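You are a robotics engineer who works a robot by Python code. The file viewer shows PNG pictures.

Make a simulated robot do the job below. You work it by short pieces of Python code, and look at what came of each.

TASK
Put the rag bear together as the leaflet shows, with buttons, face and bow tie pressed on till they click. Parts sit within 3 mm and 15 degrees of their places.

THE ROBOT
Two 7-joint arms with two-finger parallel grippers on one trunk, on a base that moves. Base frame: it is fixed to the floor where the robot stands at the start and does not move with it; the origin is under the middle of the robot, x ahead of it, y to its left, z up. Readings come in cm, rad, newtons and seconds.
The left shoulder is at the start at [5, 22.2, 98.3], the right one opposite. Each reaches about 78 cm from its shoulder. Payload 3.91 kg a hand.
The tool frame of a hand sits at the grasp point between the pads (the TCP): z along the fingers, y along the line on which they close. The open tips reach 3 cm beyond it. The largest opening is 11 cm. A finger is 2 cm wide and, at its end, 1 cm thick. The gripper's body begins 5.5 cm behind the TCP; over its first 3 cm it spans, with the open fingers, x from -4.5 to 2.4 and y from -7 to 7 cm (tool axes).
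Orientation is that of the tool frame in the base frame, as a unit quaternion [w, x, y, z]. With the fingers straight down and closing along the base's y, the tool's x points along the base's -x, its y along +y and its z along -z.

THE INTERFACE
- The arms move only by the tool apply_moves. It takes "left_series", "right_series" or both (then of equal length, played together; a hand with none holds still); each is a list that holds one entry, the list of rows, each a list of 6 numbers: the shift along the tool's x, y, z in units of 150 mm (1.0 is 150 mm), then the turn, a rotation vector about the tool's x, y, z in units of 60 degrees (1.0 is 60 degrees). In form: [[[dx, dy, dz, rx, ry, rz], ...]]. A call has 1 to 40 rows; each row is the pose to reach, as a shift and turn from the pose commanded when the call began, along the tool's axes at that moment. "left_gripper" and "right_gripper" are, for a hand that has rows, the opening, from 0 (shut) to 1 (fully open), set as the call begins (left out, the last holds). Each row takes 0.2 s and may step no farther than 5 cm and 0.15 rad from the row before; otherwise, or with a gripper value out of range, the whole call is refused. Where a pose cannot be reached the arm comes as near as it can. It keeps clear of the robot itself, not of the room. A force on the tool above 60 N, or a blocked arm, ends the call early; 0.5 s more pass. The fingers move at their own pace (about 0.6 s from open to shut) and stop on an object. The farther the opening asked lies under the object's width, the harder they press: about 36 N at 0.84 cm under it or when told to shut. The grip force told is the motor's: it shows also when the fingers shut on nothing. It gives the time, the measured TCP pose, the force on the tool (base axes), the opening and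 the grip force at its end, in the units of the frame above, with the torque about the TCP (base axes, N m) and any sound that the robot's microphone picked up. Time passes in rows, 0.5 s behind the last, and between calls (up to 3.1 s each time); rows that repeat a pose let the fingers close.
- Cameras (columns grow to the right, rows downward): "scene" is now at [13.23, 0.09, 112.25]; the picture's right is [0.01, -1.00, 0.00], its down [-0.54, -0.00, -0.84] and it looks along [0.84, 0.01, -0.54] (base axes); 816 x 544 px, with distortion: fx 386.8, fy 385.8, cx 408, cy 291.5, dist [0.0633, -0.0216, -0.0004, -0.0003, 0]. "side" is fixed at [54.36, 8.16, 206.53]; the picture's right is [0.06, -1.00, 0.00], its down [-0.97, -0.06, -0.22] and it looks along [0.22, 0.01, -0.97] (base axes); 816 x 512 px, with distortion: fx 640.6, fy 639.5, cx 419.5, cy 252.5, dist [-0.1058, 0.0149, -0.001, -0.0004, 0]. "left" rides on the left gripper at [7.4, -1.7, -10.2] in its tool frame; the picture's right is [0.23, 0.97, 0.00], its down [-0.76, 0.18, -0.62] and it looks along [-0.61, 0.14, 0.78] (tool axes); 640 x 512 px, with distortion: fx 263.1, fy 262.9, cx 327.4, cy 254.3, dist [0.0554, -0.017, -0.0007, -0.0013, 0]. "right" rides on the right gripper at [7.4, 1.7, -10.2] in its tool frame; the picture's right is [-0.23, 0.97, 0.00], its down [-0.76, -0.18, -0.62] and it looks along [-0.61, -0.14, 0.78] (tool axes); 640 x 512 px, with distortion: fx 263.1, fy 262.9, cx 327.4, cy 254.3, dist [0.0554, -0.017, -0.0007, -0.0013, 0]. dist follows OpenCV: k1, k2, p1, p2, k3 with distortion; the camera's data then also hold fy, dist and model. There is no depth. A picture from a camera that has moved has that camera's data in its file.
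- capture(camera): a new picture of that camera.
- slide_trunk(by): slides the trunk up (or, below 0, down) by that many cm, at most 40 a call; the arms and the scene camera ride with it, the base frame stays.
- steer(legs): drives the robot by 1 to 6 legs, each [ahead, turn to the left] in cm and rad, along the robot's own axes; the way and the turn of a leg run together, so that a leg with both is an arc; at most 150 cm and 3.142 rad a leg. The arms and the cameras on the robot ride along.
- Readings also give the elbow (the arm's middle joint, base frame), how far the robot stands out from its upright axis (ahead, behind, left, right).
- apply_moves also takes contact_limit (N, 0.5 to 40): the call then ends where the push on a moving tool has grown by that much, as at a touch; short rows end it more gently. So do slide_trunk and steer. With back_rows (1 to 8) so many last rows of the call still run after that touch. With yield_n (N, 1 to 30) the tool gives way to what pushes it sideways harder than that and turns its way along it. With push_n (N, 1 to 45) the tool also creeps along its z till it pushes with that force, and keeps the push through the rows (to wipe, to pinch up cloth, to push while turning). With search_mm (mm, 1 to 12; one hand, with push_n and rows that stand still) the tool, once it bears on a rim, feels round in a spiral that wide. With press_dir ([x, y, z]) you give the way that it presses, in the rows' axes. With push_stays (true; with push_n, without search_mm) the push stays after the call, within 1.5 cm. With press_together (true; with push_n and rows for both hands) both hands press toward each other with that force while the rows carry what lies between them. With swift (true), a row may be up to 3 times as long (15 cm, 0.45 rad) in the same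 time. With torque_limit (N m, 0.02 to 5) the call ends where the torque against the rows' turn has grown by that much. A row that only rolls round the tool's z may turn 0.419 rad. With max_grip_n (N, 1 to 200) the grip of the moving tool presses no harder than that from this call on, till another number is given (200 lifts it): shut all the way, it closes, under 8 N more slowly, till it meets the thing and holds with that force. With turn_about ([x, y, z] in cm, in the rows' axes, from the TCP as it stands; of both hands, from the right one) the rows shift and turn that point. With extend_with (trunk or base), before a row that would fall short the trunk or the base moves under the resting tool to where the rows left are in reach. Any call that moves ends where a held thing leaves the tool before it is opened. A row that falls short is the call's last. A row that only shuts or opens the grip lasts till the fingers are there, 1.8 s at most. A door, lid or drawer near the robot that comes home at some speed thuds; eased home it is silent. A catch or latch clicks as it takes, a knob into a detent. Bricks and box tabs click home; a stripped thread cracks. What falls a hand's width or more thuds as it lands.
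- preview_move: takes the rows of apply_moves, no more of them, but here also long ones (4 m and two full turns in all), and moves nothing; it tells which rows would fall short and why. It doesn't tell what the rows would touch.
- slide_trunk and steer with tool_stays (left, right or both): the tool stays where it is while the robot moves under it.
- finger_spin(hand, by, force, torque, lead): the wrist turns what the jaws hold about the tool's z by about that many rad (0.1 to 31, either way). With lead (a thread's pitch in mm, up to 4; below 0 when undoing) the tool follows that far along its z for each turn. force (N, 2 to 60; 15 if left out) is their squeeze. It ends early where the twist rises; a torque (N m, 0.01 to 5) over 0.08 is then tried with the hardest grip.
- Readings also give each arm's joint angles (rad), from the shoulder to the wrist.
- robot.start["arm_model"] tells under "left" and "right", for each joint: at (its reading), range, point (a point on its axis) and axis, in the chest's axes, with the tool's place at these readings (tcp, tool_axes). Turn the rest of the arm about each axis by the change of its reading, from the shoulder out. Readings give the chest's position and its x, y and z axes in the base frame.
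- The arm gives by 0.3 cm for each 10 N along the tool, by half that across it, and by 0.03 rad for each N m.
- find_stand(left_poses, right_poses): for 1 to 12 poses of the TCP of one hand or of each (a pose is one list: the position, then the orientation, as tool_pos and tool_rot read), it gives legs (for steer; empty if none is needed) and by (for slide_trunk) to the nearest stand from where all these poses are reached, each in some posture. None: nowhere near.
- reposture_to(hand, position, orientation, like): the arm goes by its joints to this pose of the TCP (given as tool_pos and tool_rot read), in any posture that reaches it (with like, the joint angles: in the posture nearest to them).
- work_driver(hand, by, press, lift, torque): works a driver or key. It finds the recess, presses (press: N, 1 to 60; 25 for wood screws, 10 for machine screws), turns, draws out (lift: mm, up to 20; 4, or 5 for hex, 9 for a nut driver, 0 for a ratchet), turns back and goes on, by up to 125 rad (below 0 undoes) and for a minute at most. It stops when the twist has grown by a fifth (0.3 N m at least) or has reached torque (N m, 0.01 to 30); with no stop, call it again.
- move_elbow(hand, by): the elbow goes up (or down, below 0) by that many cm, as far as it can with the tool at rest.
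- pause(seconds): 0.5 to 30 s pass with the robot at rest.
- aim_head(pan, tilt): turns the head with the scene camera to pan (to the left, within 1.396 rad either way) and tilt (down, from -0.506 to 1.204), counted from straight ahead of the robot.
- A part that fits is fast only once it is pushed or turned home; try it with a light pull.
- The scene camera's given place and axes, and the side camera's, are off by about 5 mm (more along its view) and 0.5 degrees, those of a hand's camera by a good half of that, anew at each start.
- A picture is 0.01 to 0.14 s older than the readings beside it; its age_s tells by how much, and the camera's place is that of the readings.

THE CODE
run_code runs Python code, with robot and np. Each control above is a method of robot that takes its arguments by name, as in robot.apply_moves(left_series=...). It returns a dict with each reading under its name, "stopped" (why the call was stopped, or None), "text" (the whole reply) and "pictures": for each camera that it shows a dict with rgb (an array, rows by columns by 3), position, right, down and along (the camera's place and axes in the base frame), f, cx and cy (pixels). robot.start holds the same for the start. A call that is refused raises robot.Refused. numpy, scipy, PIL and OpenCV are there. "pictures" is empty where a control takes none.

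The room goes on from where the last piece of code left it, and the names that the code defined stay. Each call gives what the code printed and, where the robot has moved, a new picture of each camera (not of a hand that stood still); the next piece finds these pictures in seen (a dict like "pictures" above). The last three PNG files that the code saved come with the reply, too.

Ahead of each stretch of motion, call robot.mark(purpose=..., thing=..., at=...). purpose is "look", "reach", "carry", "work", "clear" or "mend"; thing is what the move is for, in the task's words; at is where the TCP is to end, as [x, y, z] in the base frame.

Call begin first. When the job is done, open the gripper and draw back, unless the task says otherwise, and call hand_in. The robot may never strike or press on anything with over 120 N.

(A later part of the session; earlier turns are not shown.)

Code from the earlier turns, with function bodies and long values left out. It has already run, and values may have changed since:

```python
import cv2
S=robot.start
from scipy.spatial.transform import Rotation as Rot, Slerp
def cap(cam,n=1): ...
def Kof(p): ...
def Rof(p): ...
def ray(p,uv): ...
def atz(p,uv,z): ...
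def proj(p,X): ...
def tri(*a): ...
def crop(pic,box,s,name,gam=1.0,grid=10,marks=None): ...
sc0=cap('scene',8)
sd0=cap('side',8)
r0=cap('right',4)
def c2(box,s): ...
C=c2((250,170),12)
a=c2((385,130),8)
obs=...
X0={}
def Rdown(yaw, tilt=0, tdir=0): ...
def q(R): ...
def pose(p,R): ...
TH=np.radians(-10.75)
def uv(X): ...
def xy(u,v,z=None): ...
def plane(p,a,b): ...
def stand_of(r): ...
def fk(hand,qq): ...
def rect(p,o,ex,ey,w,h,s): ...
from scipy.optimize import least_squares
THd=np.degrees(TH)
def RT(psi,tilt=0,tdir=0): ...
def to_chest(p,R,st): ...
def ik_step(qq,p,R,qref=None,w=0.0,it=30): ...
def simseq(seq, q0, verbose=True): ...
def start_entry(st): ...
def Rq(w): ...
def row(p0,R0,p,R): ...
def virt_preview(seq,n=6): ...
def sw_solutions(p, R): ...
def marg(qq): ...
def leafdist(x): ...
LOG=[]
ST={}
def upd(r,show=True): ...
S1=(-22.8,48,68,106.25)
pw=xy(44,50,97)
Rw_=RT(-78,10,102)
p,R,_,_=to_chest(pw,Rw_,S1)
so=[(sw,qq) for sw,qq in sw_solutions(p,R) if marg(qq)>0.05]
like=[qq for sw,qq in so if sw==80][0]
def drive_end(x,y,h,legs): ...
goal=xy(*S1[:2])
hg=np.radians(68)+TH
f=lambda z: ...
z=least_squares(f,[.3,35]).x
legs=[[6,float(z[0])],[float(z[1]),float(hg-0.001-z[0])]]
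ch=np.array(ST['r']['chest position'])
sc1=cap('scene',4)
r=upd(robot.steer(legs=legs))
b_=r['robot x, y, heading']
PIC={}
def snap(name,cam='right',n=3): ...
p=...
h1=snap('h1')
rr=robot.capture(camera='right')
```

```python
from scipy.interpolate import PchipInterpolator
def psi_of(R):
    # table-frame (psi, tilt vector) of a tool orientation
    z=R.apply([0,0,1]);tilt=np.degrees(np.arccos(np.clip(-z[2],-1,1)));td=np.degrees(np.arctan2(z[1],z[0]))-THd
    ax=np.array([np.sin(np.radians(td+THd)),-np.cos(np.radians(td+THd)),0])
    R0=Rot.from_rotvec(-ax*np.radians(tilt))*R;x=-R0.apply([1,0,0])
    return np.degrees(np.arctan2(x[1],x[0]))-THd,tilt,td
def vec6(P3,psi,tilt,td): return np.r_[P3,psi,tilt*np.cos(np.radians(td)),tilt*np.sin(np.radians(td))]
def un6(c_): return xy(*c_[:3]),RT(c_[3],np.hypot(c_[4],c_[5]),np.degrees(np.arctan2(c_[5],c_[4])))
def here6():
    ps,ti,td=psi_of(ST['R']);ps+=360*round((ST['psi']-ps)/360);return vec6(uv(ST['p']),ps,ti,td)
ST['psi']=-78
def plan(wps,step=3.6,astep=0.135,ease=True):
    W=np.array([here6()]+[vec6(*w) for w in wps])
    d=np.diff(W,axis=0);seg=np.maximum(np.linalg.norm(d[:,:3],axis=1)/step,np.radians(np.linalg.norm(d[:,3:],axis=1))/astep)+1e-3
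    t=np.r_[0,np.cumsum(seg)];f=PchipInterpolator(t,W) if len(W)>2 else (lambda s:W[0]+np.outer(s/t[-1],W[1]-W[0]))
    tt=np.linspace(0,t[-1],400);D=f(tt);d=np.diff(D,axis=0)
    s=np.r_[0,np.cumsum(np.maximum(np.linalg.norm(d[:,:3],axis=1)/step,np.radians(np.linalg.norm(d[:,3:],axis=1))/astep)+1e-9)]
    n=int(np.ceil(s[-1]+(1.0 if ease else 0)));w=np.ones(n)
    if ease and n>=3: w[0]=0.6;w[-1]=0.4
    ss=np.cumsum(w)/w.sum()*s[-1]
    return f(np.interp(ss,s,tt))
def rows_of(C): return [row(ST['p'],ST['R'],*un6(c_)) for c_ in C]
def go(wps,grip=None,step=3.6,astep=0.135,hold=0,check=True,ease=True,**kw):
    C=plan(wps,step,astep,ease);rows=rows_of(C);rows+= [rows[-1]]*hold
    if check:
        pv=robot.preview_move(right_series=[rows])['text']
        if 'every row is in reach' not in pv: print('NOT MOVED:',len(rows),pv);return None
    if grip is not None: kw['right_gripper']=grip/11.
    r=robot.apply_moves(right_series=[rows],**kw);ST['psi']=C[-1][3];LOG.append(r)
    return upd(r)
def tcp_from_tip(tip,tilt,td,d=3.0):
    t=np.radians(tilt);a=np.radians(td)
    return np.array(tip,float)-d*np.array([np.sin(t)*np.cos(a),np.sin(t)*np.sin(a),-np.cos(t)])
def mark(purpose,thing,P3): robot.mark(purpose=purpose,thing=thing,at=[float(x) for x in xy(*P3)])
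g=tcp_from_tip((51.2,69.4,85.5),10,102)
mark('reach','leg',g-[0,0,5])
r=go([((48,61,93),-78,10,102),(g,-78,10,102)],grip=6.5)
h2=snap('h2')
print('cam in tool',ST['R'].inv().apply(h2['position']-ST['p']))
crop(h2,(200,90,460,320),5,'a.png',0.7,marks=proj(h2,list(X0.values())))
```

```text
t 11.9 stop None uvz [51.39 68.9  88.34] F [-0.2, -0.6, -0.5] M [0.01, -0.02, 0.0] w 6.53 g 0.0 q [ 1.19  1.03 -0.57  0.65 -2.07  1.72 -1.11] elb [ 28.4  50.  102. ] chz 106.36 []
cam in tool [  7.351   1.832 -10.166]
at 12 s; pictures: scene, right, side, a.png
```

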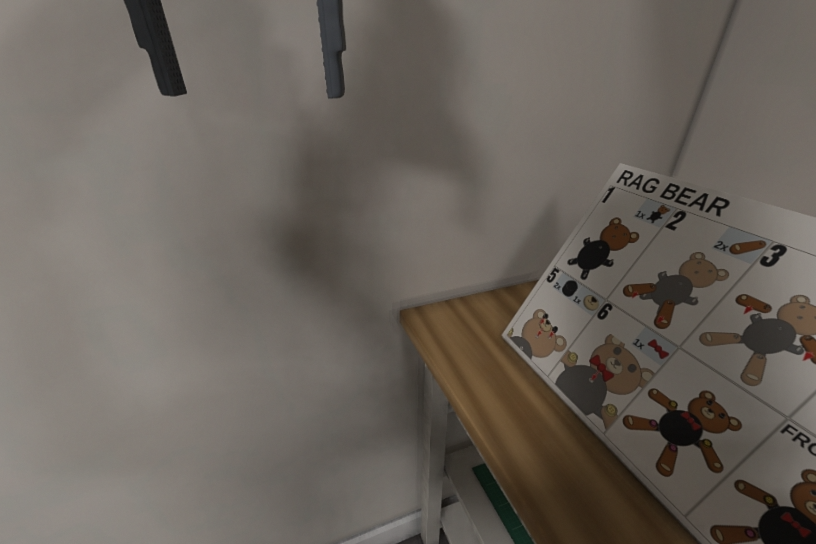

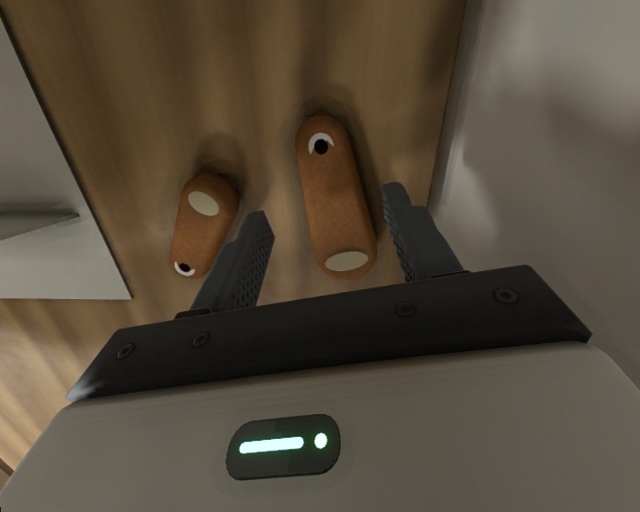

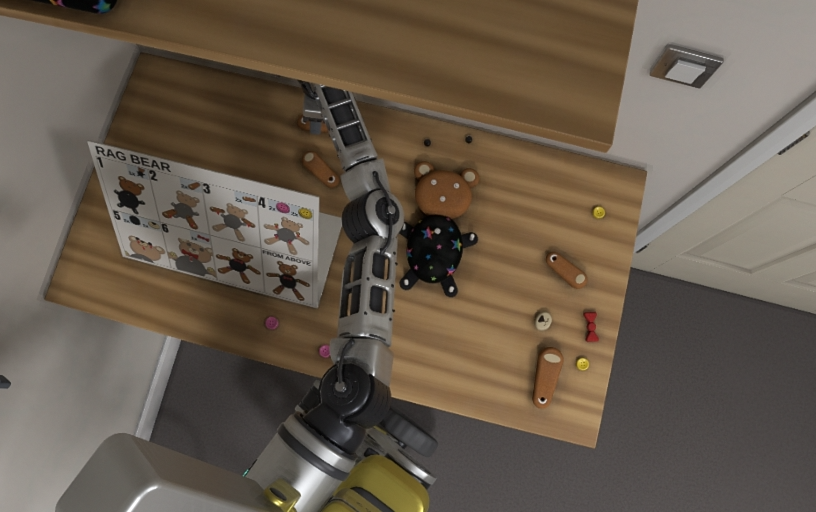

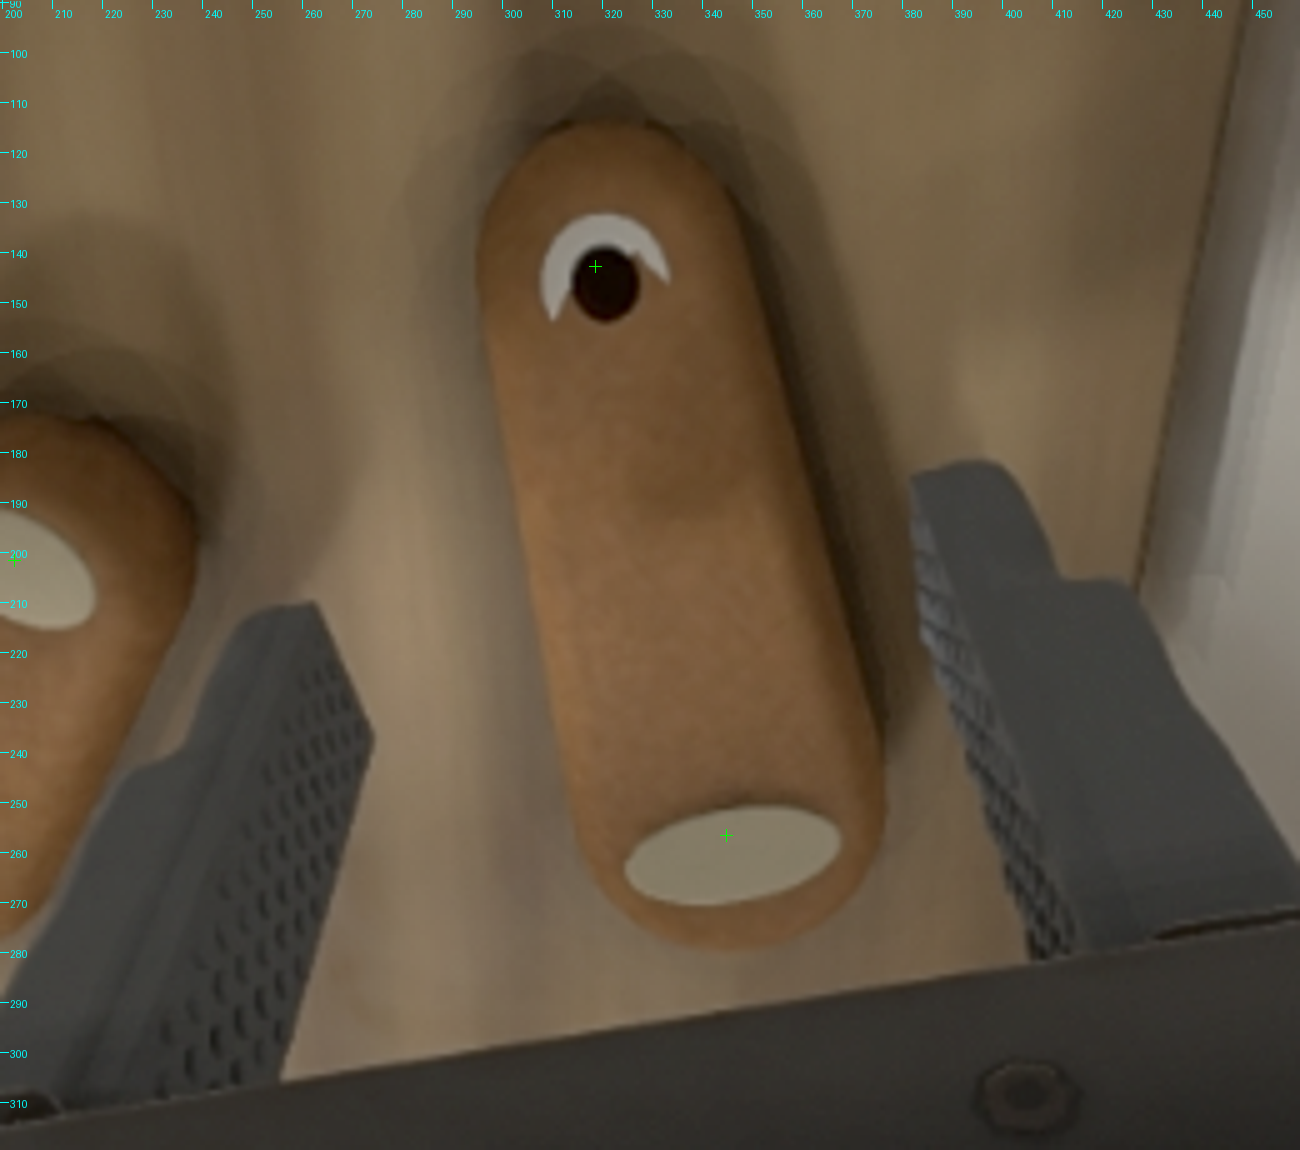

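```python
from scipy.ndimage import map_coordinates, gaussian_filter1d, label
def blob(p,uv0,rad,ch=None,up=4,thr=0.5):
    # centroid of the region like the colour at uv0
    u,v=uv0;x0,y0=int(round(u))-rad,int(round(v))-rad;x0=max(x0,0);y0=max(y0,0)
    im=p['avg'][y0:y0+2*rad+1,x0:x0+2*rad+1];im=cv2.resize(im,None,fx=up,fy=up,interpolation=cv2.INTER_CUBIC)
    cy,cx=int((v-y0+.5)*up),int((u-x0+.5)*up)
    c=im[cy-2:cy+3,cx-2:cx+3].reshape(-1,3).mean(0)
    g=im@(np.array(ch,float) if ch is not None else np.array([0,0,1.]));gc=g[cy-2:cy+3,cx-2:cx+3].mean()
    bg=np.median(np.r_[g[0],g[-1],g[:,0],g[:,-1]]);t=bg+(gc-bg)*thr
    m=(g>t) if gc>bg else (g<t);lb,n=label(m);m=(lb==lb[cy,cx])
    cs,_=cv2.findContours(m.astype(np.uint8),cv2.RETR_EXTERNAL,cv2.CHAIN_APPROX_NONE);c=max(cs,key=len)[:,0].astype(float)
    pts=(c+.5)/up-.5+[x0,y0]
    P_=np.array([atz(p,x,82)[:2] for x in pts[::max(1,len(pts)//60)]],np.float32);e=cv2.fitEllipse(P_)
    return tuple(proj(p,[e[0][0],e[0][1],82])[0]),np.round(e[1],2),round(e[2])
OB={}  # (pic,point)->(uv,sigma)
for k,o in obs.items():
    if k in('tFR','tBR','k1','k2','bow','nose','eyeR'): s_=0.8
    else: s_=0.4
    if k[0]=='p': s_=0.7
    for n,x in o.items():
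        if n!='l': OB[({'sc':'sc0','sd':'sd0'}[n],k)]=(x,s_)
H=c2((130,185),4.5)
for k,x in dict(pLL=H(58,277),pAL=H(481,152),sBow=H(507,440),sNose=H(778,418),sEL=H(898,328),earL=H(1017,196),eyeL=H(1293,130)).items(): OB[('h1',k)]=(x,0.7)
OB[('sd0','earL')]=(a(316,316),.5);OB[('sd0','eyeL')]=(a(339,101),.5)
for k,x,rad,ch,th in [('legL_h',(320.5,146),16,(1,0,0),.5),('legL_p',(346,260),26,None,.5),('armL_p',(203,203),20,None,.5),('armL_h',(185.5,267),9,(1,0,0),.5)]:
    b_=blob(h2,x,rad,ch,thr=th);print(k,b_);OB[('h2',k)]=(b_[0],.6)
OB[('h2','lf')]=((132.5,299),.7);OB[('h1','lf')]=((208.5,76.3),.7);OB[('sd0','lf')]=((344,218),.7);OB[('sc0','lf')]=(C(505,678),.7)
crop(h2,(245,170,400,250),8,'a.png',0.6);crop(r0,(205,160,450,260),6,'b.png',0.6);crop(h2,(110,160,250,310),7,'c.png',0.6,marks=[v[0] for k,v in OB.items() if k[0]=='h2'])
```

```text
legL_h ((np.float64(320.70104253917197), np.float64(146.45792743089496)), array([0.83, 0.84]), 135)
legL_p ((np.float64(345.8306794365651), np.float64(260.9865215428223)), array([1.6, 3.3]), 91)
armL_p ((np.float64(203.34841196896068), np.float64(203.5919036174339)), array([1.53, 2.12]), 46)
armL_h ((np.float64(184.19894192353934), np.float64(267.11353127136107)), array([0.72, 0.82]), 41)
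at 12 s; pictures: a.png, b.png, c.png
```

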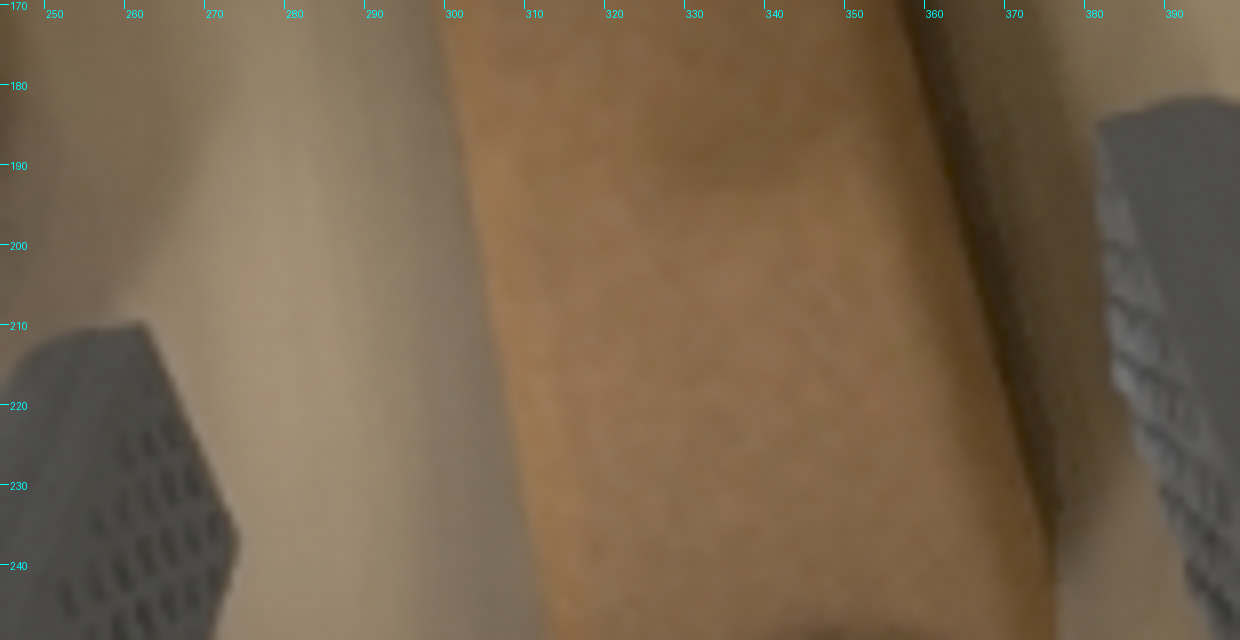

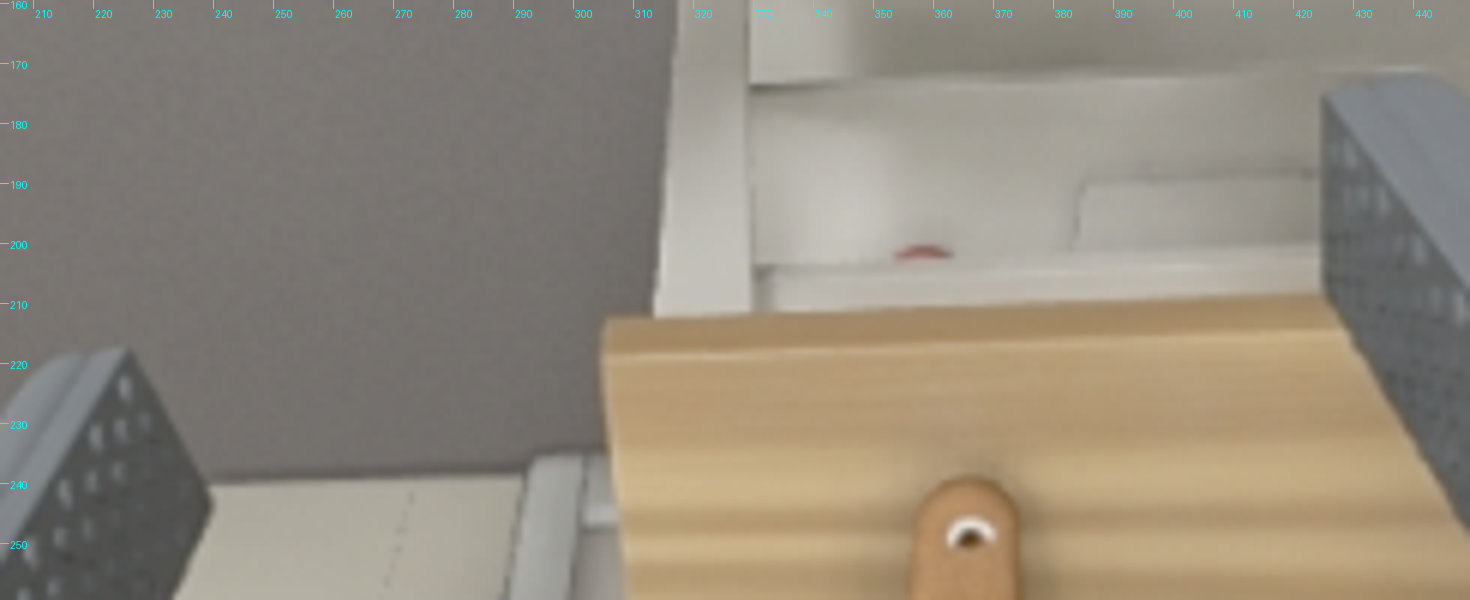

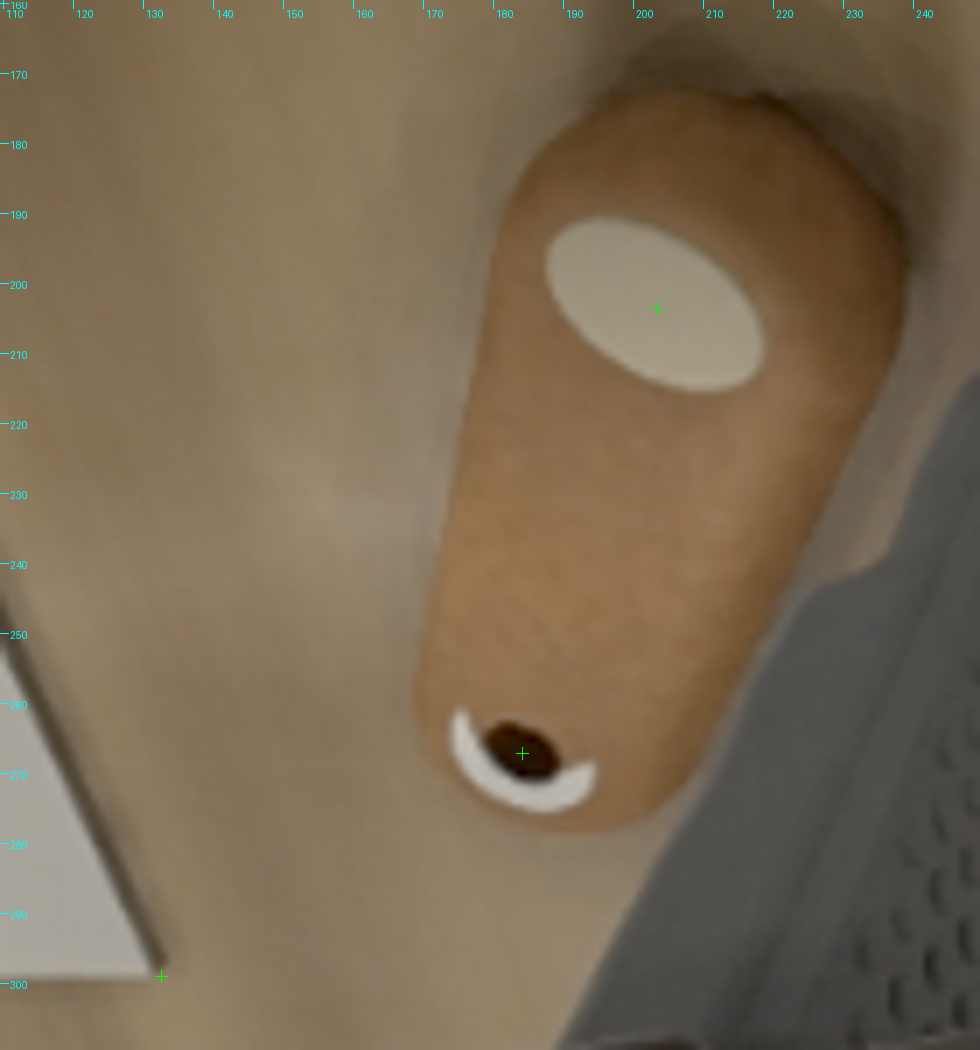

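```python
r0['tp']=np.array(S['right_tool_pos']);r0['tR']=Rq(S['right_tool_rot'])
OB[('r0','legR_h')]=(c2((205,160),6)(970,538),.6);OB[('r0','tFR')]=(c2((205,160),6)(603,356),.8)
F1=c2((245,170),8);F2=c2((205,160),6)
FING=[((1,-1,6.53),F1(144,320)),((-1,-1,6.53),F1(241,541)),((1,1,6.53),F1(1096,121)),((-1,1,6.53),F1(1113,385)),
      ((1,-1,11.02),F2(128,345)),((-1,-1,11.02),F2(215,505)),((1,1,11.02),F2(1322,95)),((-1,1,11.02),F2(1322,292))]
def mount():
    hs=[p for p in PIC.values() if p['cam']=='right']
    t=np.mean([p['tR'].inv().apply(p['position']-p['tp']) for p in hs],0);R=Rot.concatenate([p['tR'].inv()*Rot.from_matrix(Rof(p)) for p in hs]).mean()
    return t,R
def pj(p,c):
    x=c[...,0]/c[...,2];y=c[...,1]/c[...,2];k1,k2,p1,p2,_=p['dist'];r2=x*x+y*y;k=1+k1*r2+k2*r2*r2
    return np.stack([p['f']*(x*k+2*p1*x*y+p2*(r2+2*x*x))+p['cx'],p['fy']*(y*k+p1*(r2+2*y*y)+2*p2*x*y)+p['cy']],-1)
SAMEZ=[['pLL','pLR','pAL','pAR'],['legL_h','legR_h'],['legL_p','legR_p'],['armL_h','armR_h'],['armL_p','armR_p'],['y1','y2','k1','k2'],['sEL','sER'],['earL','earR'],['eyeL','eyeR'],['tFR','tBR']]
PT={k:v.copy() for k,v in X0.items()};CAL={c_:np.zeros(6) for c_ in ('scene','side','right')};PD={}
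def solve(show=True,ps=0.03,rs=0.0006):
    global MT,MR
    MT,MR=mount()
    names=sorted({k[1] for k in OB});pics=sorted({k[0] for k in OB})
    for n in names:
        if n not in PT:
            o=[(PIC[k[0]],v[0]) for k,v in OB.items() if k[1]==n];PT[n]=tri(*o)[0] if len(o)>1 else atz(*o[0],82)
    cn=list(CAL);ni={n:i for i,n in enumerate(names)}
    by={pn:[(ni[k[1]],v[0],v[1]) for k,v in OB.items() if k[0]==pn] for pn in pics}
    by={pn:(np.array([x[0] for x in l]),np.array([x[1] for x in l]),np.array([x[2] for x in l])) for pn,l in by.items()}
    Rs={pn:Rof(PIC[pn]) for pn in pics}
    x0=np.r_[np.concatenate([CAL[c_] for c_ in cn]),[0.9,3.0,0.],np.concatenate([PD.get(pn,np.zeros(6)) for pn in pics]),np.concatenate([PT[n] for n in names])]
    no=21+6*len(pics);P0=x0[no:].copy()
    fp=np.array([f[0] for f in FING],float);fu=np.array([f[1] for f in FING]);MRm=MR.as_matrix()
    def res(x,det=False):
        X=x[no:].reshape(-1,3);out=[];D={}
        for j,pn in enumerate(pics):
            p=PIC[pn];d=x[6*cn.index(p['cam']):][:6]+x[21+6*j:27+6*j];i,U,s_=by[pn]
            c=((X[i]-p['position'])@Rs[pn]-d[:3])@cv2.Rodrigues(d[3:])[0];e=pj(p,c)-U;out.append((e/s_[:,None]).ravel());D[pn]=(i,e)
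            k=0.02 if p['cam']=='side' else 1
            out.append(x[21+6*j:27+6*j]/np.r_[[ps*k]*3,[rs*k]*3])
        d=x[12:18];Fp=np.c_[fp[:,0]*x[18],fp[:,1]*(fp[:,2]/2+x[20]),np.full(len(fp),x[19])]
        e=pj(r0,((Fp-MT)@MRm-d[:3])@cv2.Rodrigues(d[3:])[0])-fu;out.append(e.ravel()/0.8);D['f']=e
        out+=[x[0:6]/np.r_[.4,.4,.7,[.007]*3],x[6:12]/np.r_[.4,.4,.7,[.007]*3],x[12:18]/np.r_[.2,.2,.3,[.004]*3],(x[18:21]-[.9,3,0])/[.2,.1,.05],(x[no:]-P0)/30]
        for g_ in SAMEZ:
            g_=[ni[n] for n in g_ if n in ni]
            if len(g_)>1: out.append((X[g_,2]-X[g_,2].mean())/0.03)
        return D if det else np.concatenate(out)
    s=least_squares(res,x0,loss='soft_l1',f_scale=1.5,x_scale='jac',max_nfev=25);x=s.x
    for i,c_ in enumerate(cn): CAL[c_]=x[6*i:6*i+6]
    for j,pn in enumerate(pics): PD[pn]=x[21+6*j:27+6*j]
    for n in names: PT[n]=x[no+3*ni[n]:][:3]
    D=res(x,True);cov=np.linalg.inv(s.jac.T@s.jac);sd=np.sqrt(np.diag(cov))
    global SD;SD={n:sd[no+3*ni[n]:][:3] for n in names}
    if show:
        print({c_:np.r_[v[:3],np.degrees(v[3:])].round(2) for c_,v in CAL.items()},'fing',x[18:21].round(2),np.abs(D['f']).max().round(1))
        print('big:',[(pn,names[i],e.round(1).tolist()) for pn in pics for i,e in zip(*D[pn]) if np.linalg.norm(e)>1.0])
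def cal(p,name=None):
    d=CAL[p['cam']]+(PD.get(name,0) if name else 0);R=Rof(p);o=dict(p);o['position']=p['position']+R@d[:3];R2=R@cv2.Rodrigues(d[3:])[0]
    o['right'],o['down'],o['along']=R2.T;return o
def show(*ns):
    for n in ns: print(n,uv(PT[n]).round(2),SD[n].round(2))
solve();show(*sorted(SD))
```

```text
{'scene': array([-0.16,  0.43, -0.83,  0.29,  0.11,  0.3 ]), 'side': array([ 0.24, -0.02,  0.31,  0.19,  0.09, -0.03]), 'right': array([ 0.12,  0.07, -0.07,  0.03,  0.16, -0.18])} fing [0.98 3.   0.05] 1.4
big: [('h1', 'lf', [1.4, 0.1])]
armL_h [39.81 63.55 81.84] [0.09 0.08 0.16]
armL_p [43.02 69.07 82.54] [0.07 0.07 0.16]
armR_h [34.72 15.61 81.84] [0.13 0.11 0.17]
armR_p [31.74  9.85 82.54] [0.14 0.12 0.17]
bow [23.26  5.35 81.05] [0.21 0.17 0.25]
earL [46.22 45.35 82.39] [0.08 0.09 0.2 ]
earR [47.1  35.88 82.39] [0.12 0.14 0.19]
eyeL [52.95 46.37 80.5 ] [0.1  0.1  0.26]
eyeR [55.81 38.1  80.5 ] [0.22 0.15 0.26]
k1 [ 8.33 66.78 80.88] [0.17 0.16 0.17]
k2 [ 5.74 54.92 80.88] [0.17 0.14 0.17]
legL_h [51.03 72.57 81.86] [0.06 0.07 0.17]
legL_p [52.77 64.66 82.56] [0.06 0.08 0.17]
legR_h [ 7.1  12.04 81.87] [0.15 0.11 0.17]
legR_p [15.08 12.06 82.57] [0.14 0.11 0.17]
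lf [32.65 58.84 80.04] [0.1  0.08 0.17]
nose [22.17 15.5  81.42] [0.2  0.14 0.25]
pAL [33.68 46.51 82.82] [0.09 0.08 0.17]
pAR [34.87 32.55 82.83] [0.16 0.12 0.17]
pLL [22.75 43.06 82.82] [0.12 0.09 0.17]
pLR [23.56 34.08 82.83] [0.15 0.12 0.17]
sBow [33.68 39.49 84.33] [0.09 0.08 0.17]
sEL [43.44 42.71 84.09] [0.08 0.08 0.17]
sER [43.91 38.13 84.08] [0.11 0.09 0.18]
sNose [40.45 40.13 84.13] [0.08 0.08 0.18]
tBR [58.73 -0.3  79.86] [0.24 0.2  0.22]
tFR [ 0.66 -0.3  79.86] [0.18 0.16 0.22]
y1 [46.84  8.38 80.88] [0.15 0.12 0.17]
y2 [15.67  5.6  80.88] [0.15 0.13 0.17]
at 12 s; pictures: none, as the robot has not moved
```

```python
def limb(n):
    h=uv(PT[n+'_h']);p_=uv(PT[n+'_p']);d=(p_-h)[:2];return h,d/np.linalg.norm(d),np.degrees(np.arctan2(d[1],d[0]))
def grip(w,n=None,**kw):
    if n: kw['max_grip_n']=n
    r=robot.apply_moves(right_series=[[[0,0,0,0,0,0]]],right_gripper=w/11.,**kw);LOG.append(r);return upd(r)
h,d,ang=limb('legL');print(ang)
tip=np.r_[h[:2]+3.3*d,80.5];g=tcp_from_tip(tip,10,ang+180)
mark('reach','leg',g)
r=go([(g,ang,10,ang+180)],step=2.0)
if r and not r['stopped']:
    h3=snap('h3',n=2)
    r=grip(0,20)
    h4=snap('h4')
    crop(h3,(240,90,420,320),5,'a.png',0.7,marks=proj(cal(h3),[PT['legL_h'],PT['legL_p']]))
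    crop(h4,(240,90,420,320),5,'b.png',0.7,marks=proj(cal(h4),[PT['legL_h'],PT['legL_p']]))
```

```text
-77.63063605441523
t 13.3 stop None uvz [51.74 68.88 83.55] F [-0.5, -0.3, 0.7] M [0.0, 0.01, 0.02] w 6.53 g 0.0 q [ 1.11  1.   -0.57  0.58 -2.04  1.6  -1.16] elb [ 28.3  50.2 100.2] chz 106.36 []
t 14.9 stop None uvz [51.74 68.87 83.55] F [-0.5, 0.0, 0.5] M [-0.02, -0.01, 0.04] w 3.98 g 17.8 q [ 1.11  1.   -0.57  0.58 -2.04  1.6  -1.16] elb [ 28.3  50.2 100.2] chz 106.36 []
at 15 s; pictures: scene, right, side, a.png, b.png
```

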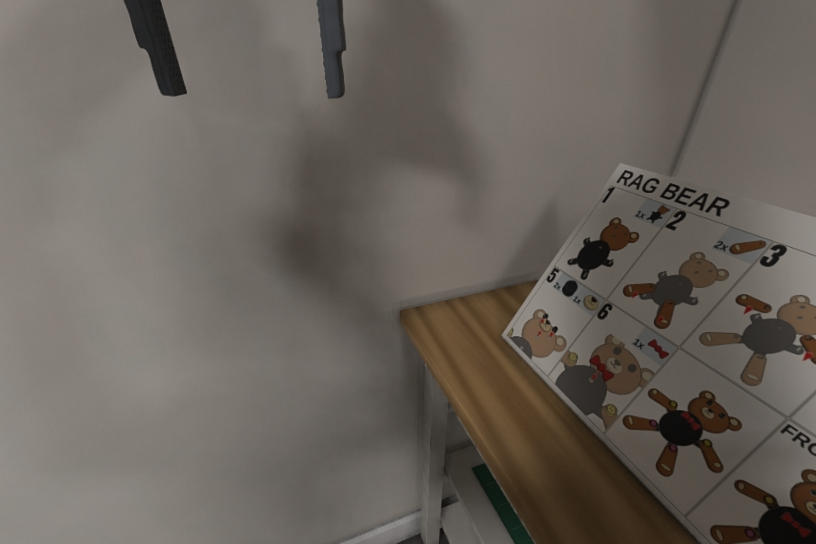

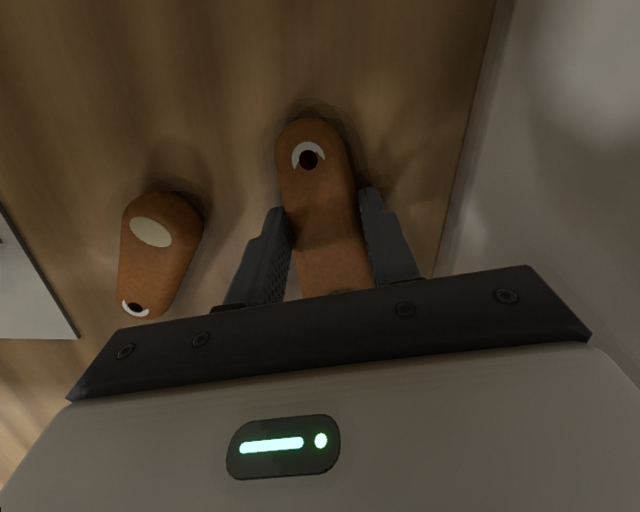

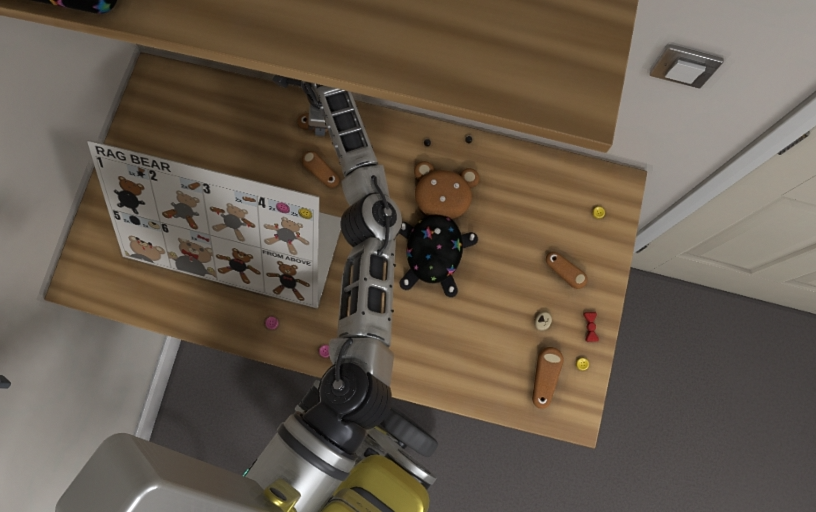

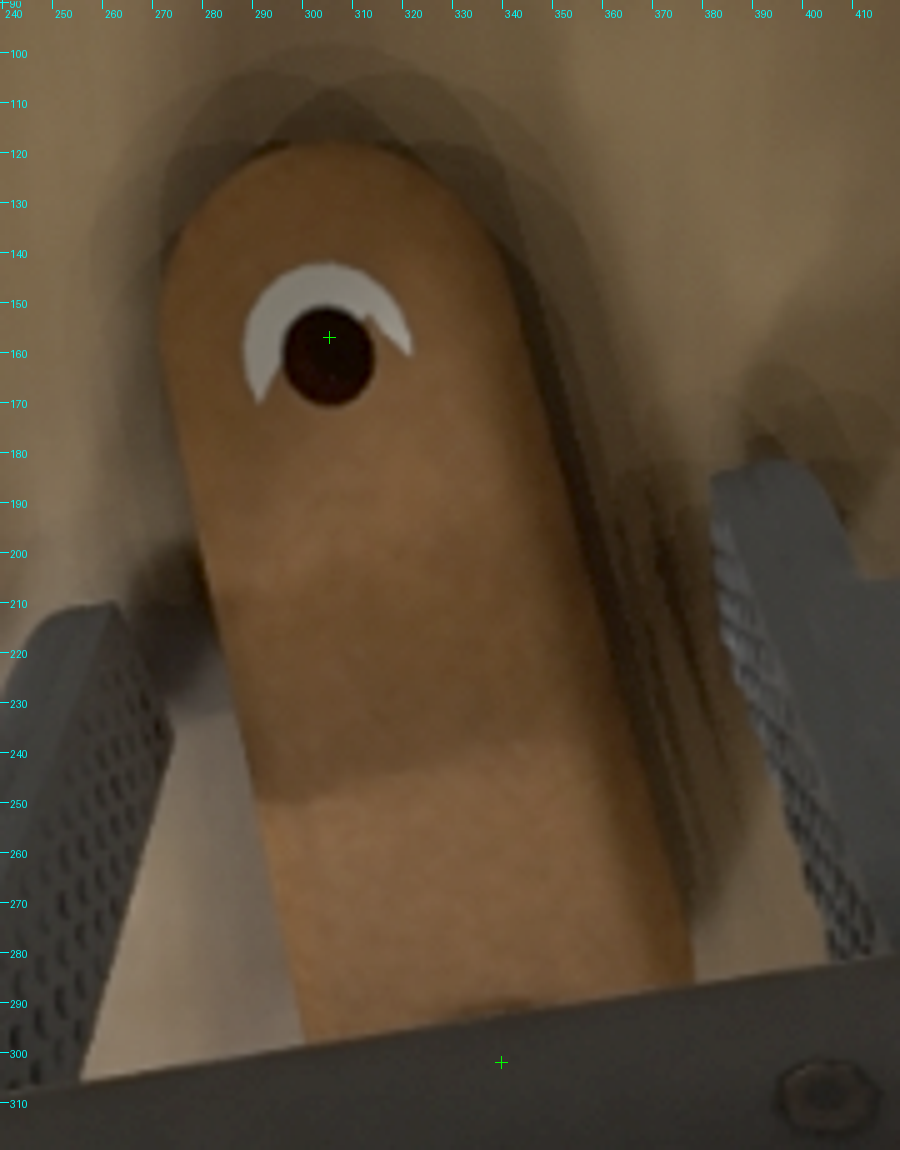

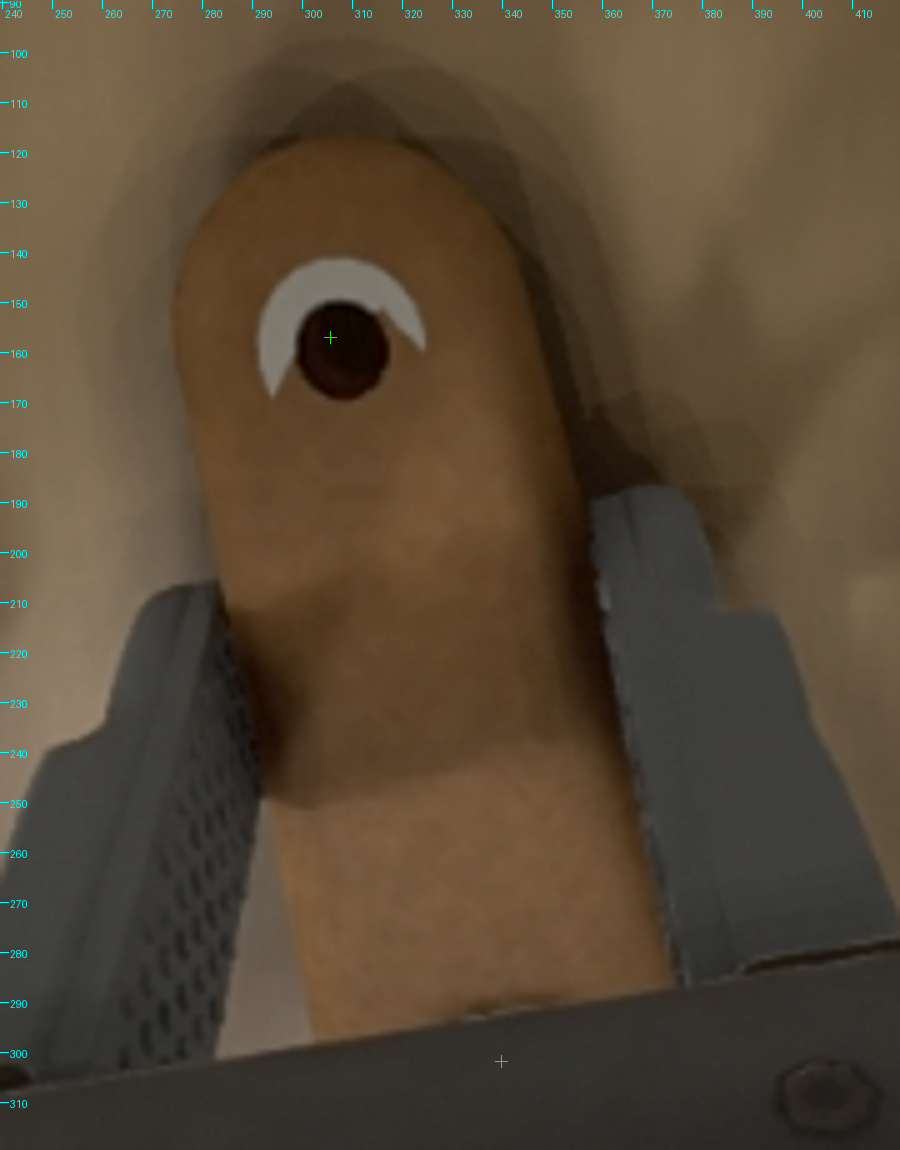

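```python
def chest():
    r=ST['r'];return np.array(r['chest position']),Rot.from_matrix(np.array(r['chest axes']).T)
def swivel(qq):
    t,Rm,pts,ax=fk('right',qq);Sh,E,W=pts[1],pts[3],pts[5];n=(W-Sh)/np.linalg.norm(W-Sh)
    up=np.array([0,0,1.])-n*n[2];up/=np.linalg.norm(up);rt=np.cross(n,up);return round(np.degrees(np.arctan2((E-Sh)@rt,(E-Sh)@up)))
def simplan(C,qq=None,every=3):
    c,Rc=chest();qq=np.array(ST['r']['right_joint angles'] if qq is None else qq)
    for i,c_ in enumerate(C):
        p,R=un6(c_);qq,e1,e2=ik_step(qq,Rc.inv().apply(p-c),Rc.inv()*R)
        if every and (i%every==0 or i==len(C)-1): print(i,c_.round(0),qq.round(2),'sw',swivel(qq),'elb',uv(Rc.apply(fk('right',qq)[2][3])+c).round(0),round(e1,1))
    return qq
print([swivel(r_['right_joint angles']) for r_ in LOG])
Cb=np.array([vec6((43.6,50.8,97.1),-78,10,102)*(1-s)+s*vec6((51.4,68.9,88.3),-78,10,102) for s in np.linspace(0,1,8)])
simplan(Cb,[0.819,1.974,-0.857,1.477,-1.154,1.501,-0.988],every=7)
simplan(plan([((51,68,88),-78,10,102),((47,58,92),-90,10,90),((40,44,92),-112,10,68)]))
for k,x,rad,ch,th in [('legL_h',(305,160.5),18,(1,0,0),.5),('armL_p',(151,232),27,None,.5),('armL_h',(135,307),11,(1,0,0),.5)]:
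    b_=blob(h3,x,rad,ch,thr=th);print(k,b_);OB[('h3',k)]=(b_[0],.6)
solve(ps=0.08,rs=0.002);show('legL_h','legL_p','armL_h','armL_p','tFR');print({k:v.round(3) for k,v in PD.items()})
c,Rc=chest()
for n in ('h1','h2','h3','h4'): p=PIC[n];print(n,p['tR'].inv().apply(p['position']-p['tp']),(MR.inv()*p['tR'].inv()*Rot.from_matrix(Rof(p))).as_rotvec(),p['position'])
```

```text
[130, 127, 127]
0 [ 44.  51.  97. -78.  -2.  10.] [ 0.82  1.97 -0.85  1.48 -1.16  1.5  -0.98] sw 80 elb [ 23.  28. 114.] 0.0
7 [ 51.  69.  88. -78.  -2.  10.] [ 1.19  1.03 -0.56  0.65 -2.09  1.72 -1.12] sw 130 elb [ 28.  50. 102.] 0.0
0 [ 51.  69.  86. -78.  -2.  10.] [ 1.12  1.03 -0.57  0.65 -2.04  1.66 -1.13] sw 127 elb [ 28.  50. 101.] 0.0
3 [ 48.  61.  92. -86.  -1.  10.] [ 0.72  1.41 -0.38  1.16 -1.7   1.71 -0.78] sw 110 elb [ 28.  39. 103.] 0.0
6 [ 44.  52.  92. -99.   2.  10.] [ 0.55  2.05 -0.9   1.56 -1.04  1.16 -0.65] sw 62 elb [ 23.  30. 118.] 0.0
9 [  40.   44.   92. -112.    4.    9.] [ 0.68  2.31 -1.19  1.79 -0.96  1.01 -0.56] sw 53 elb [ 17.  26. 121.] 0.0
legL_h ((np.float64(305.12805114234817), np.float64(161.00614779301355)), array([0.84, 0.85]), 122)
armL_p ((np.float64(150.44796326146937), np.float64(233.16367922632165)), array([1.53, 2.12]), 46)
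armL_h ((np.float64(134.84318690633535), np.float64(307.69770552360933)), array([0.71, 0.84]), 48)
{'scene': array([-0.03,  0.37, -0.79,  0.26,  0.06,  0.23]), 'side': array([ 0.16, -0.08,  0.39,  0.17,  0.16, -0.13]), 'right': array([ 0.07,  0.04, -0.06, -0.09,  0.1 , -0.26])} fing [0.98 2.99 0.03] 1.3
big: []
legL_h [50.93 72.48 81.91] [0.07 0.08 0.18]
legL_p [52.68 64.58 82.61] [0.08 0.1  0.17]
armL_h [39.73 63.46 81.89] [0.09 0.09 0.16]
armL_p [42.94 68.97 82.59] [0.09 0.08 0.16]
tFR [ 0.74 -0.37 79.9 ] [0.22 0.19 0.22]
{'h1': array([ 0.109, -0.006,  0.042, -0.   ,  0.002,  0.   ]), 'h2': array([-0.048,  0.076, -0.006, -0.001, -0.001, -0.   ]), 'r0': array([ 0.009, -0.016, -0.001,  0.001,  0.   , -0.   ]), 'sc0': array([-0.001,  0.013, -0.008,  0.   ,  0.   ,  0.   ]), 'sd0': array([ 0., -0.,  0.,  0.,  0., -0.]), 'h3': array([-0.016, -0.051, -0.053,  0.   , -0.001,  0.   ])}
h1 [  7.334   1.727 -10.196] [-0.001 -0.    -0.002] [100.7   21.04 108.48]
h2 [  7.351   1.832 -10.166] [ 0.004  0.003 -0.   ] [111.93  37.49  99.59]
h3 [  7.237   1.911 -10.06 ] [ 0.    -0.001  0.001] [112.22  37.2   94.75]
h4 [  7.249   1.911 -10.068] [ 0.    -0.001  0.001] [112.22  37.2   94.76]
at 15 s; pictures: none, as the robot has not moved
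```

```python
HOLD=dict(hole_px=blob(h4,(308,159.5),18,(1,0,0))[0],tp=h4['tp'],tR=h4['tR'])
mark('carry','leg',(21,32.5,87))
r=go([((51,68,87.5),ang,10,102),((47,58,91),-90,10,90),((40,46,92),-108,10,72)])
h5=snap('h5');print(HOLD['hole_px'],blob(h5,(308,159.5),18,(1,0,0)))
A1=(-23.0,48.2,68.6,106.36);A2=(-23.0,48.2,24,106.36)
simseq([('now',A1,(40,46,92),-108,10,72),('turn',A2,(40,46,92),-108,10,72),('LR',A2,(20.5,32.2,87),-145,10,35),('LR',A2,(20.5,32.2,83.8),-145,10,35),('up',A2,(20.5,32.2,89),-145,10,35),('legR',A2,(11,12,88),-180,0,0),('legR',A2,(11,12,83.5),-180,0,0),('via',A2,(17,25,90),-110,0,0),('LL',A2,(19.8,44.5,84),-25,0,0)],ST['r']['right_joint angles'])
```

```text
t 17.3 stop None uvz [40.06 46.15 92.07] F [-0.2, 0.0, -0.2] M [0.02, -0.03, -0.03] w 3.98 g 17.6 q [ 0.67  2.27 -1.13  1.78 -0.99  1.03 -0.56] elb [ 17.9  26.5 120.8] chz 106.36 []
(np.float64(307.9849960619328), np.float64(159.79528036085128)) ((np.float64(306.387684298312), np.float64(154.48205744093744)), array([1.75, 2.54]), 69)
now        err  0.0 leaf 19.6 q [ 0.68  2.28 -1.15  1.79 -0.98  1.03 -0.57] elb [ 18.  26. 121.]
turn       err  0.0 leaf 19.6 q [-1.03  2.55  0.7   1.22 -0.85  1.12 -0.54] elb [ 18.  25. 118.]
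LR         err  0.0 leaf 19.6 q [-0.24  2.22 -0.09  2.31 -1.4   0.75  0.58] elb [  6.  11. 123.]
LR         err  0.0 leaf 29.5 q [-0.38  2.21 -0.08  2.3  -1.54  0.67  0.69] elb [  8.  11. 122.]
up         err  0.0 leaf 29.5 q [-0.16  2.22 -0.09  2.31 -1.32  0.8   0.53] elb [  5.  10. 124.]
legR       err  0.0 leaf 30.2 q [ 0.45  2.48 -1.13  2.32 -1.11  0.78  0.26] elb [-10.   8. 127.]
legR       err  0.0 leaf 43.8 q [ 0.35  2.37 -1.18  2.31 -1.27  0.63  0.38] elb [ -6.   7. 125.]
via        err  0.0 leaf 35.7 q [ 0.25  2.11 -0.44  2.32 -1.26  1.12 -0.31] elb [ -1.   5. 121.]
LL         err  0.0 leaf 15.5 q [-0.91  2.44  0.63  2.09 -1.32  0.95 -1.22] elb [ 16.  21. 119.]
at 17 s; pictures: scene, right, side
```

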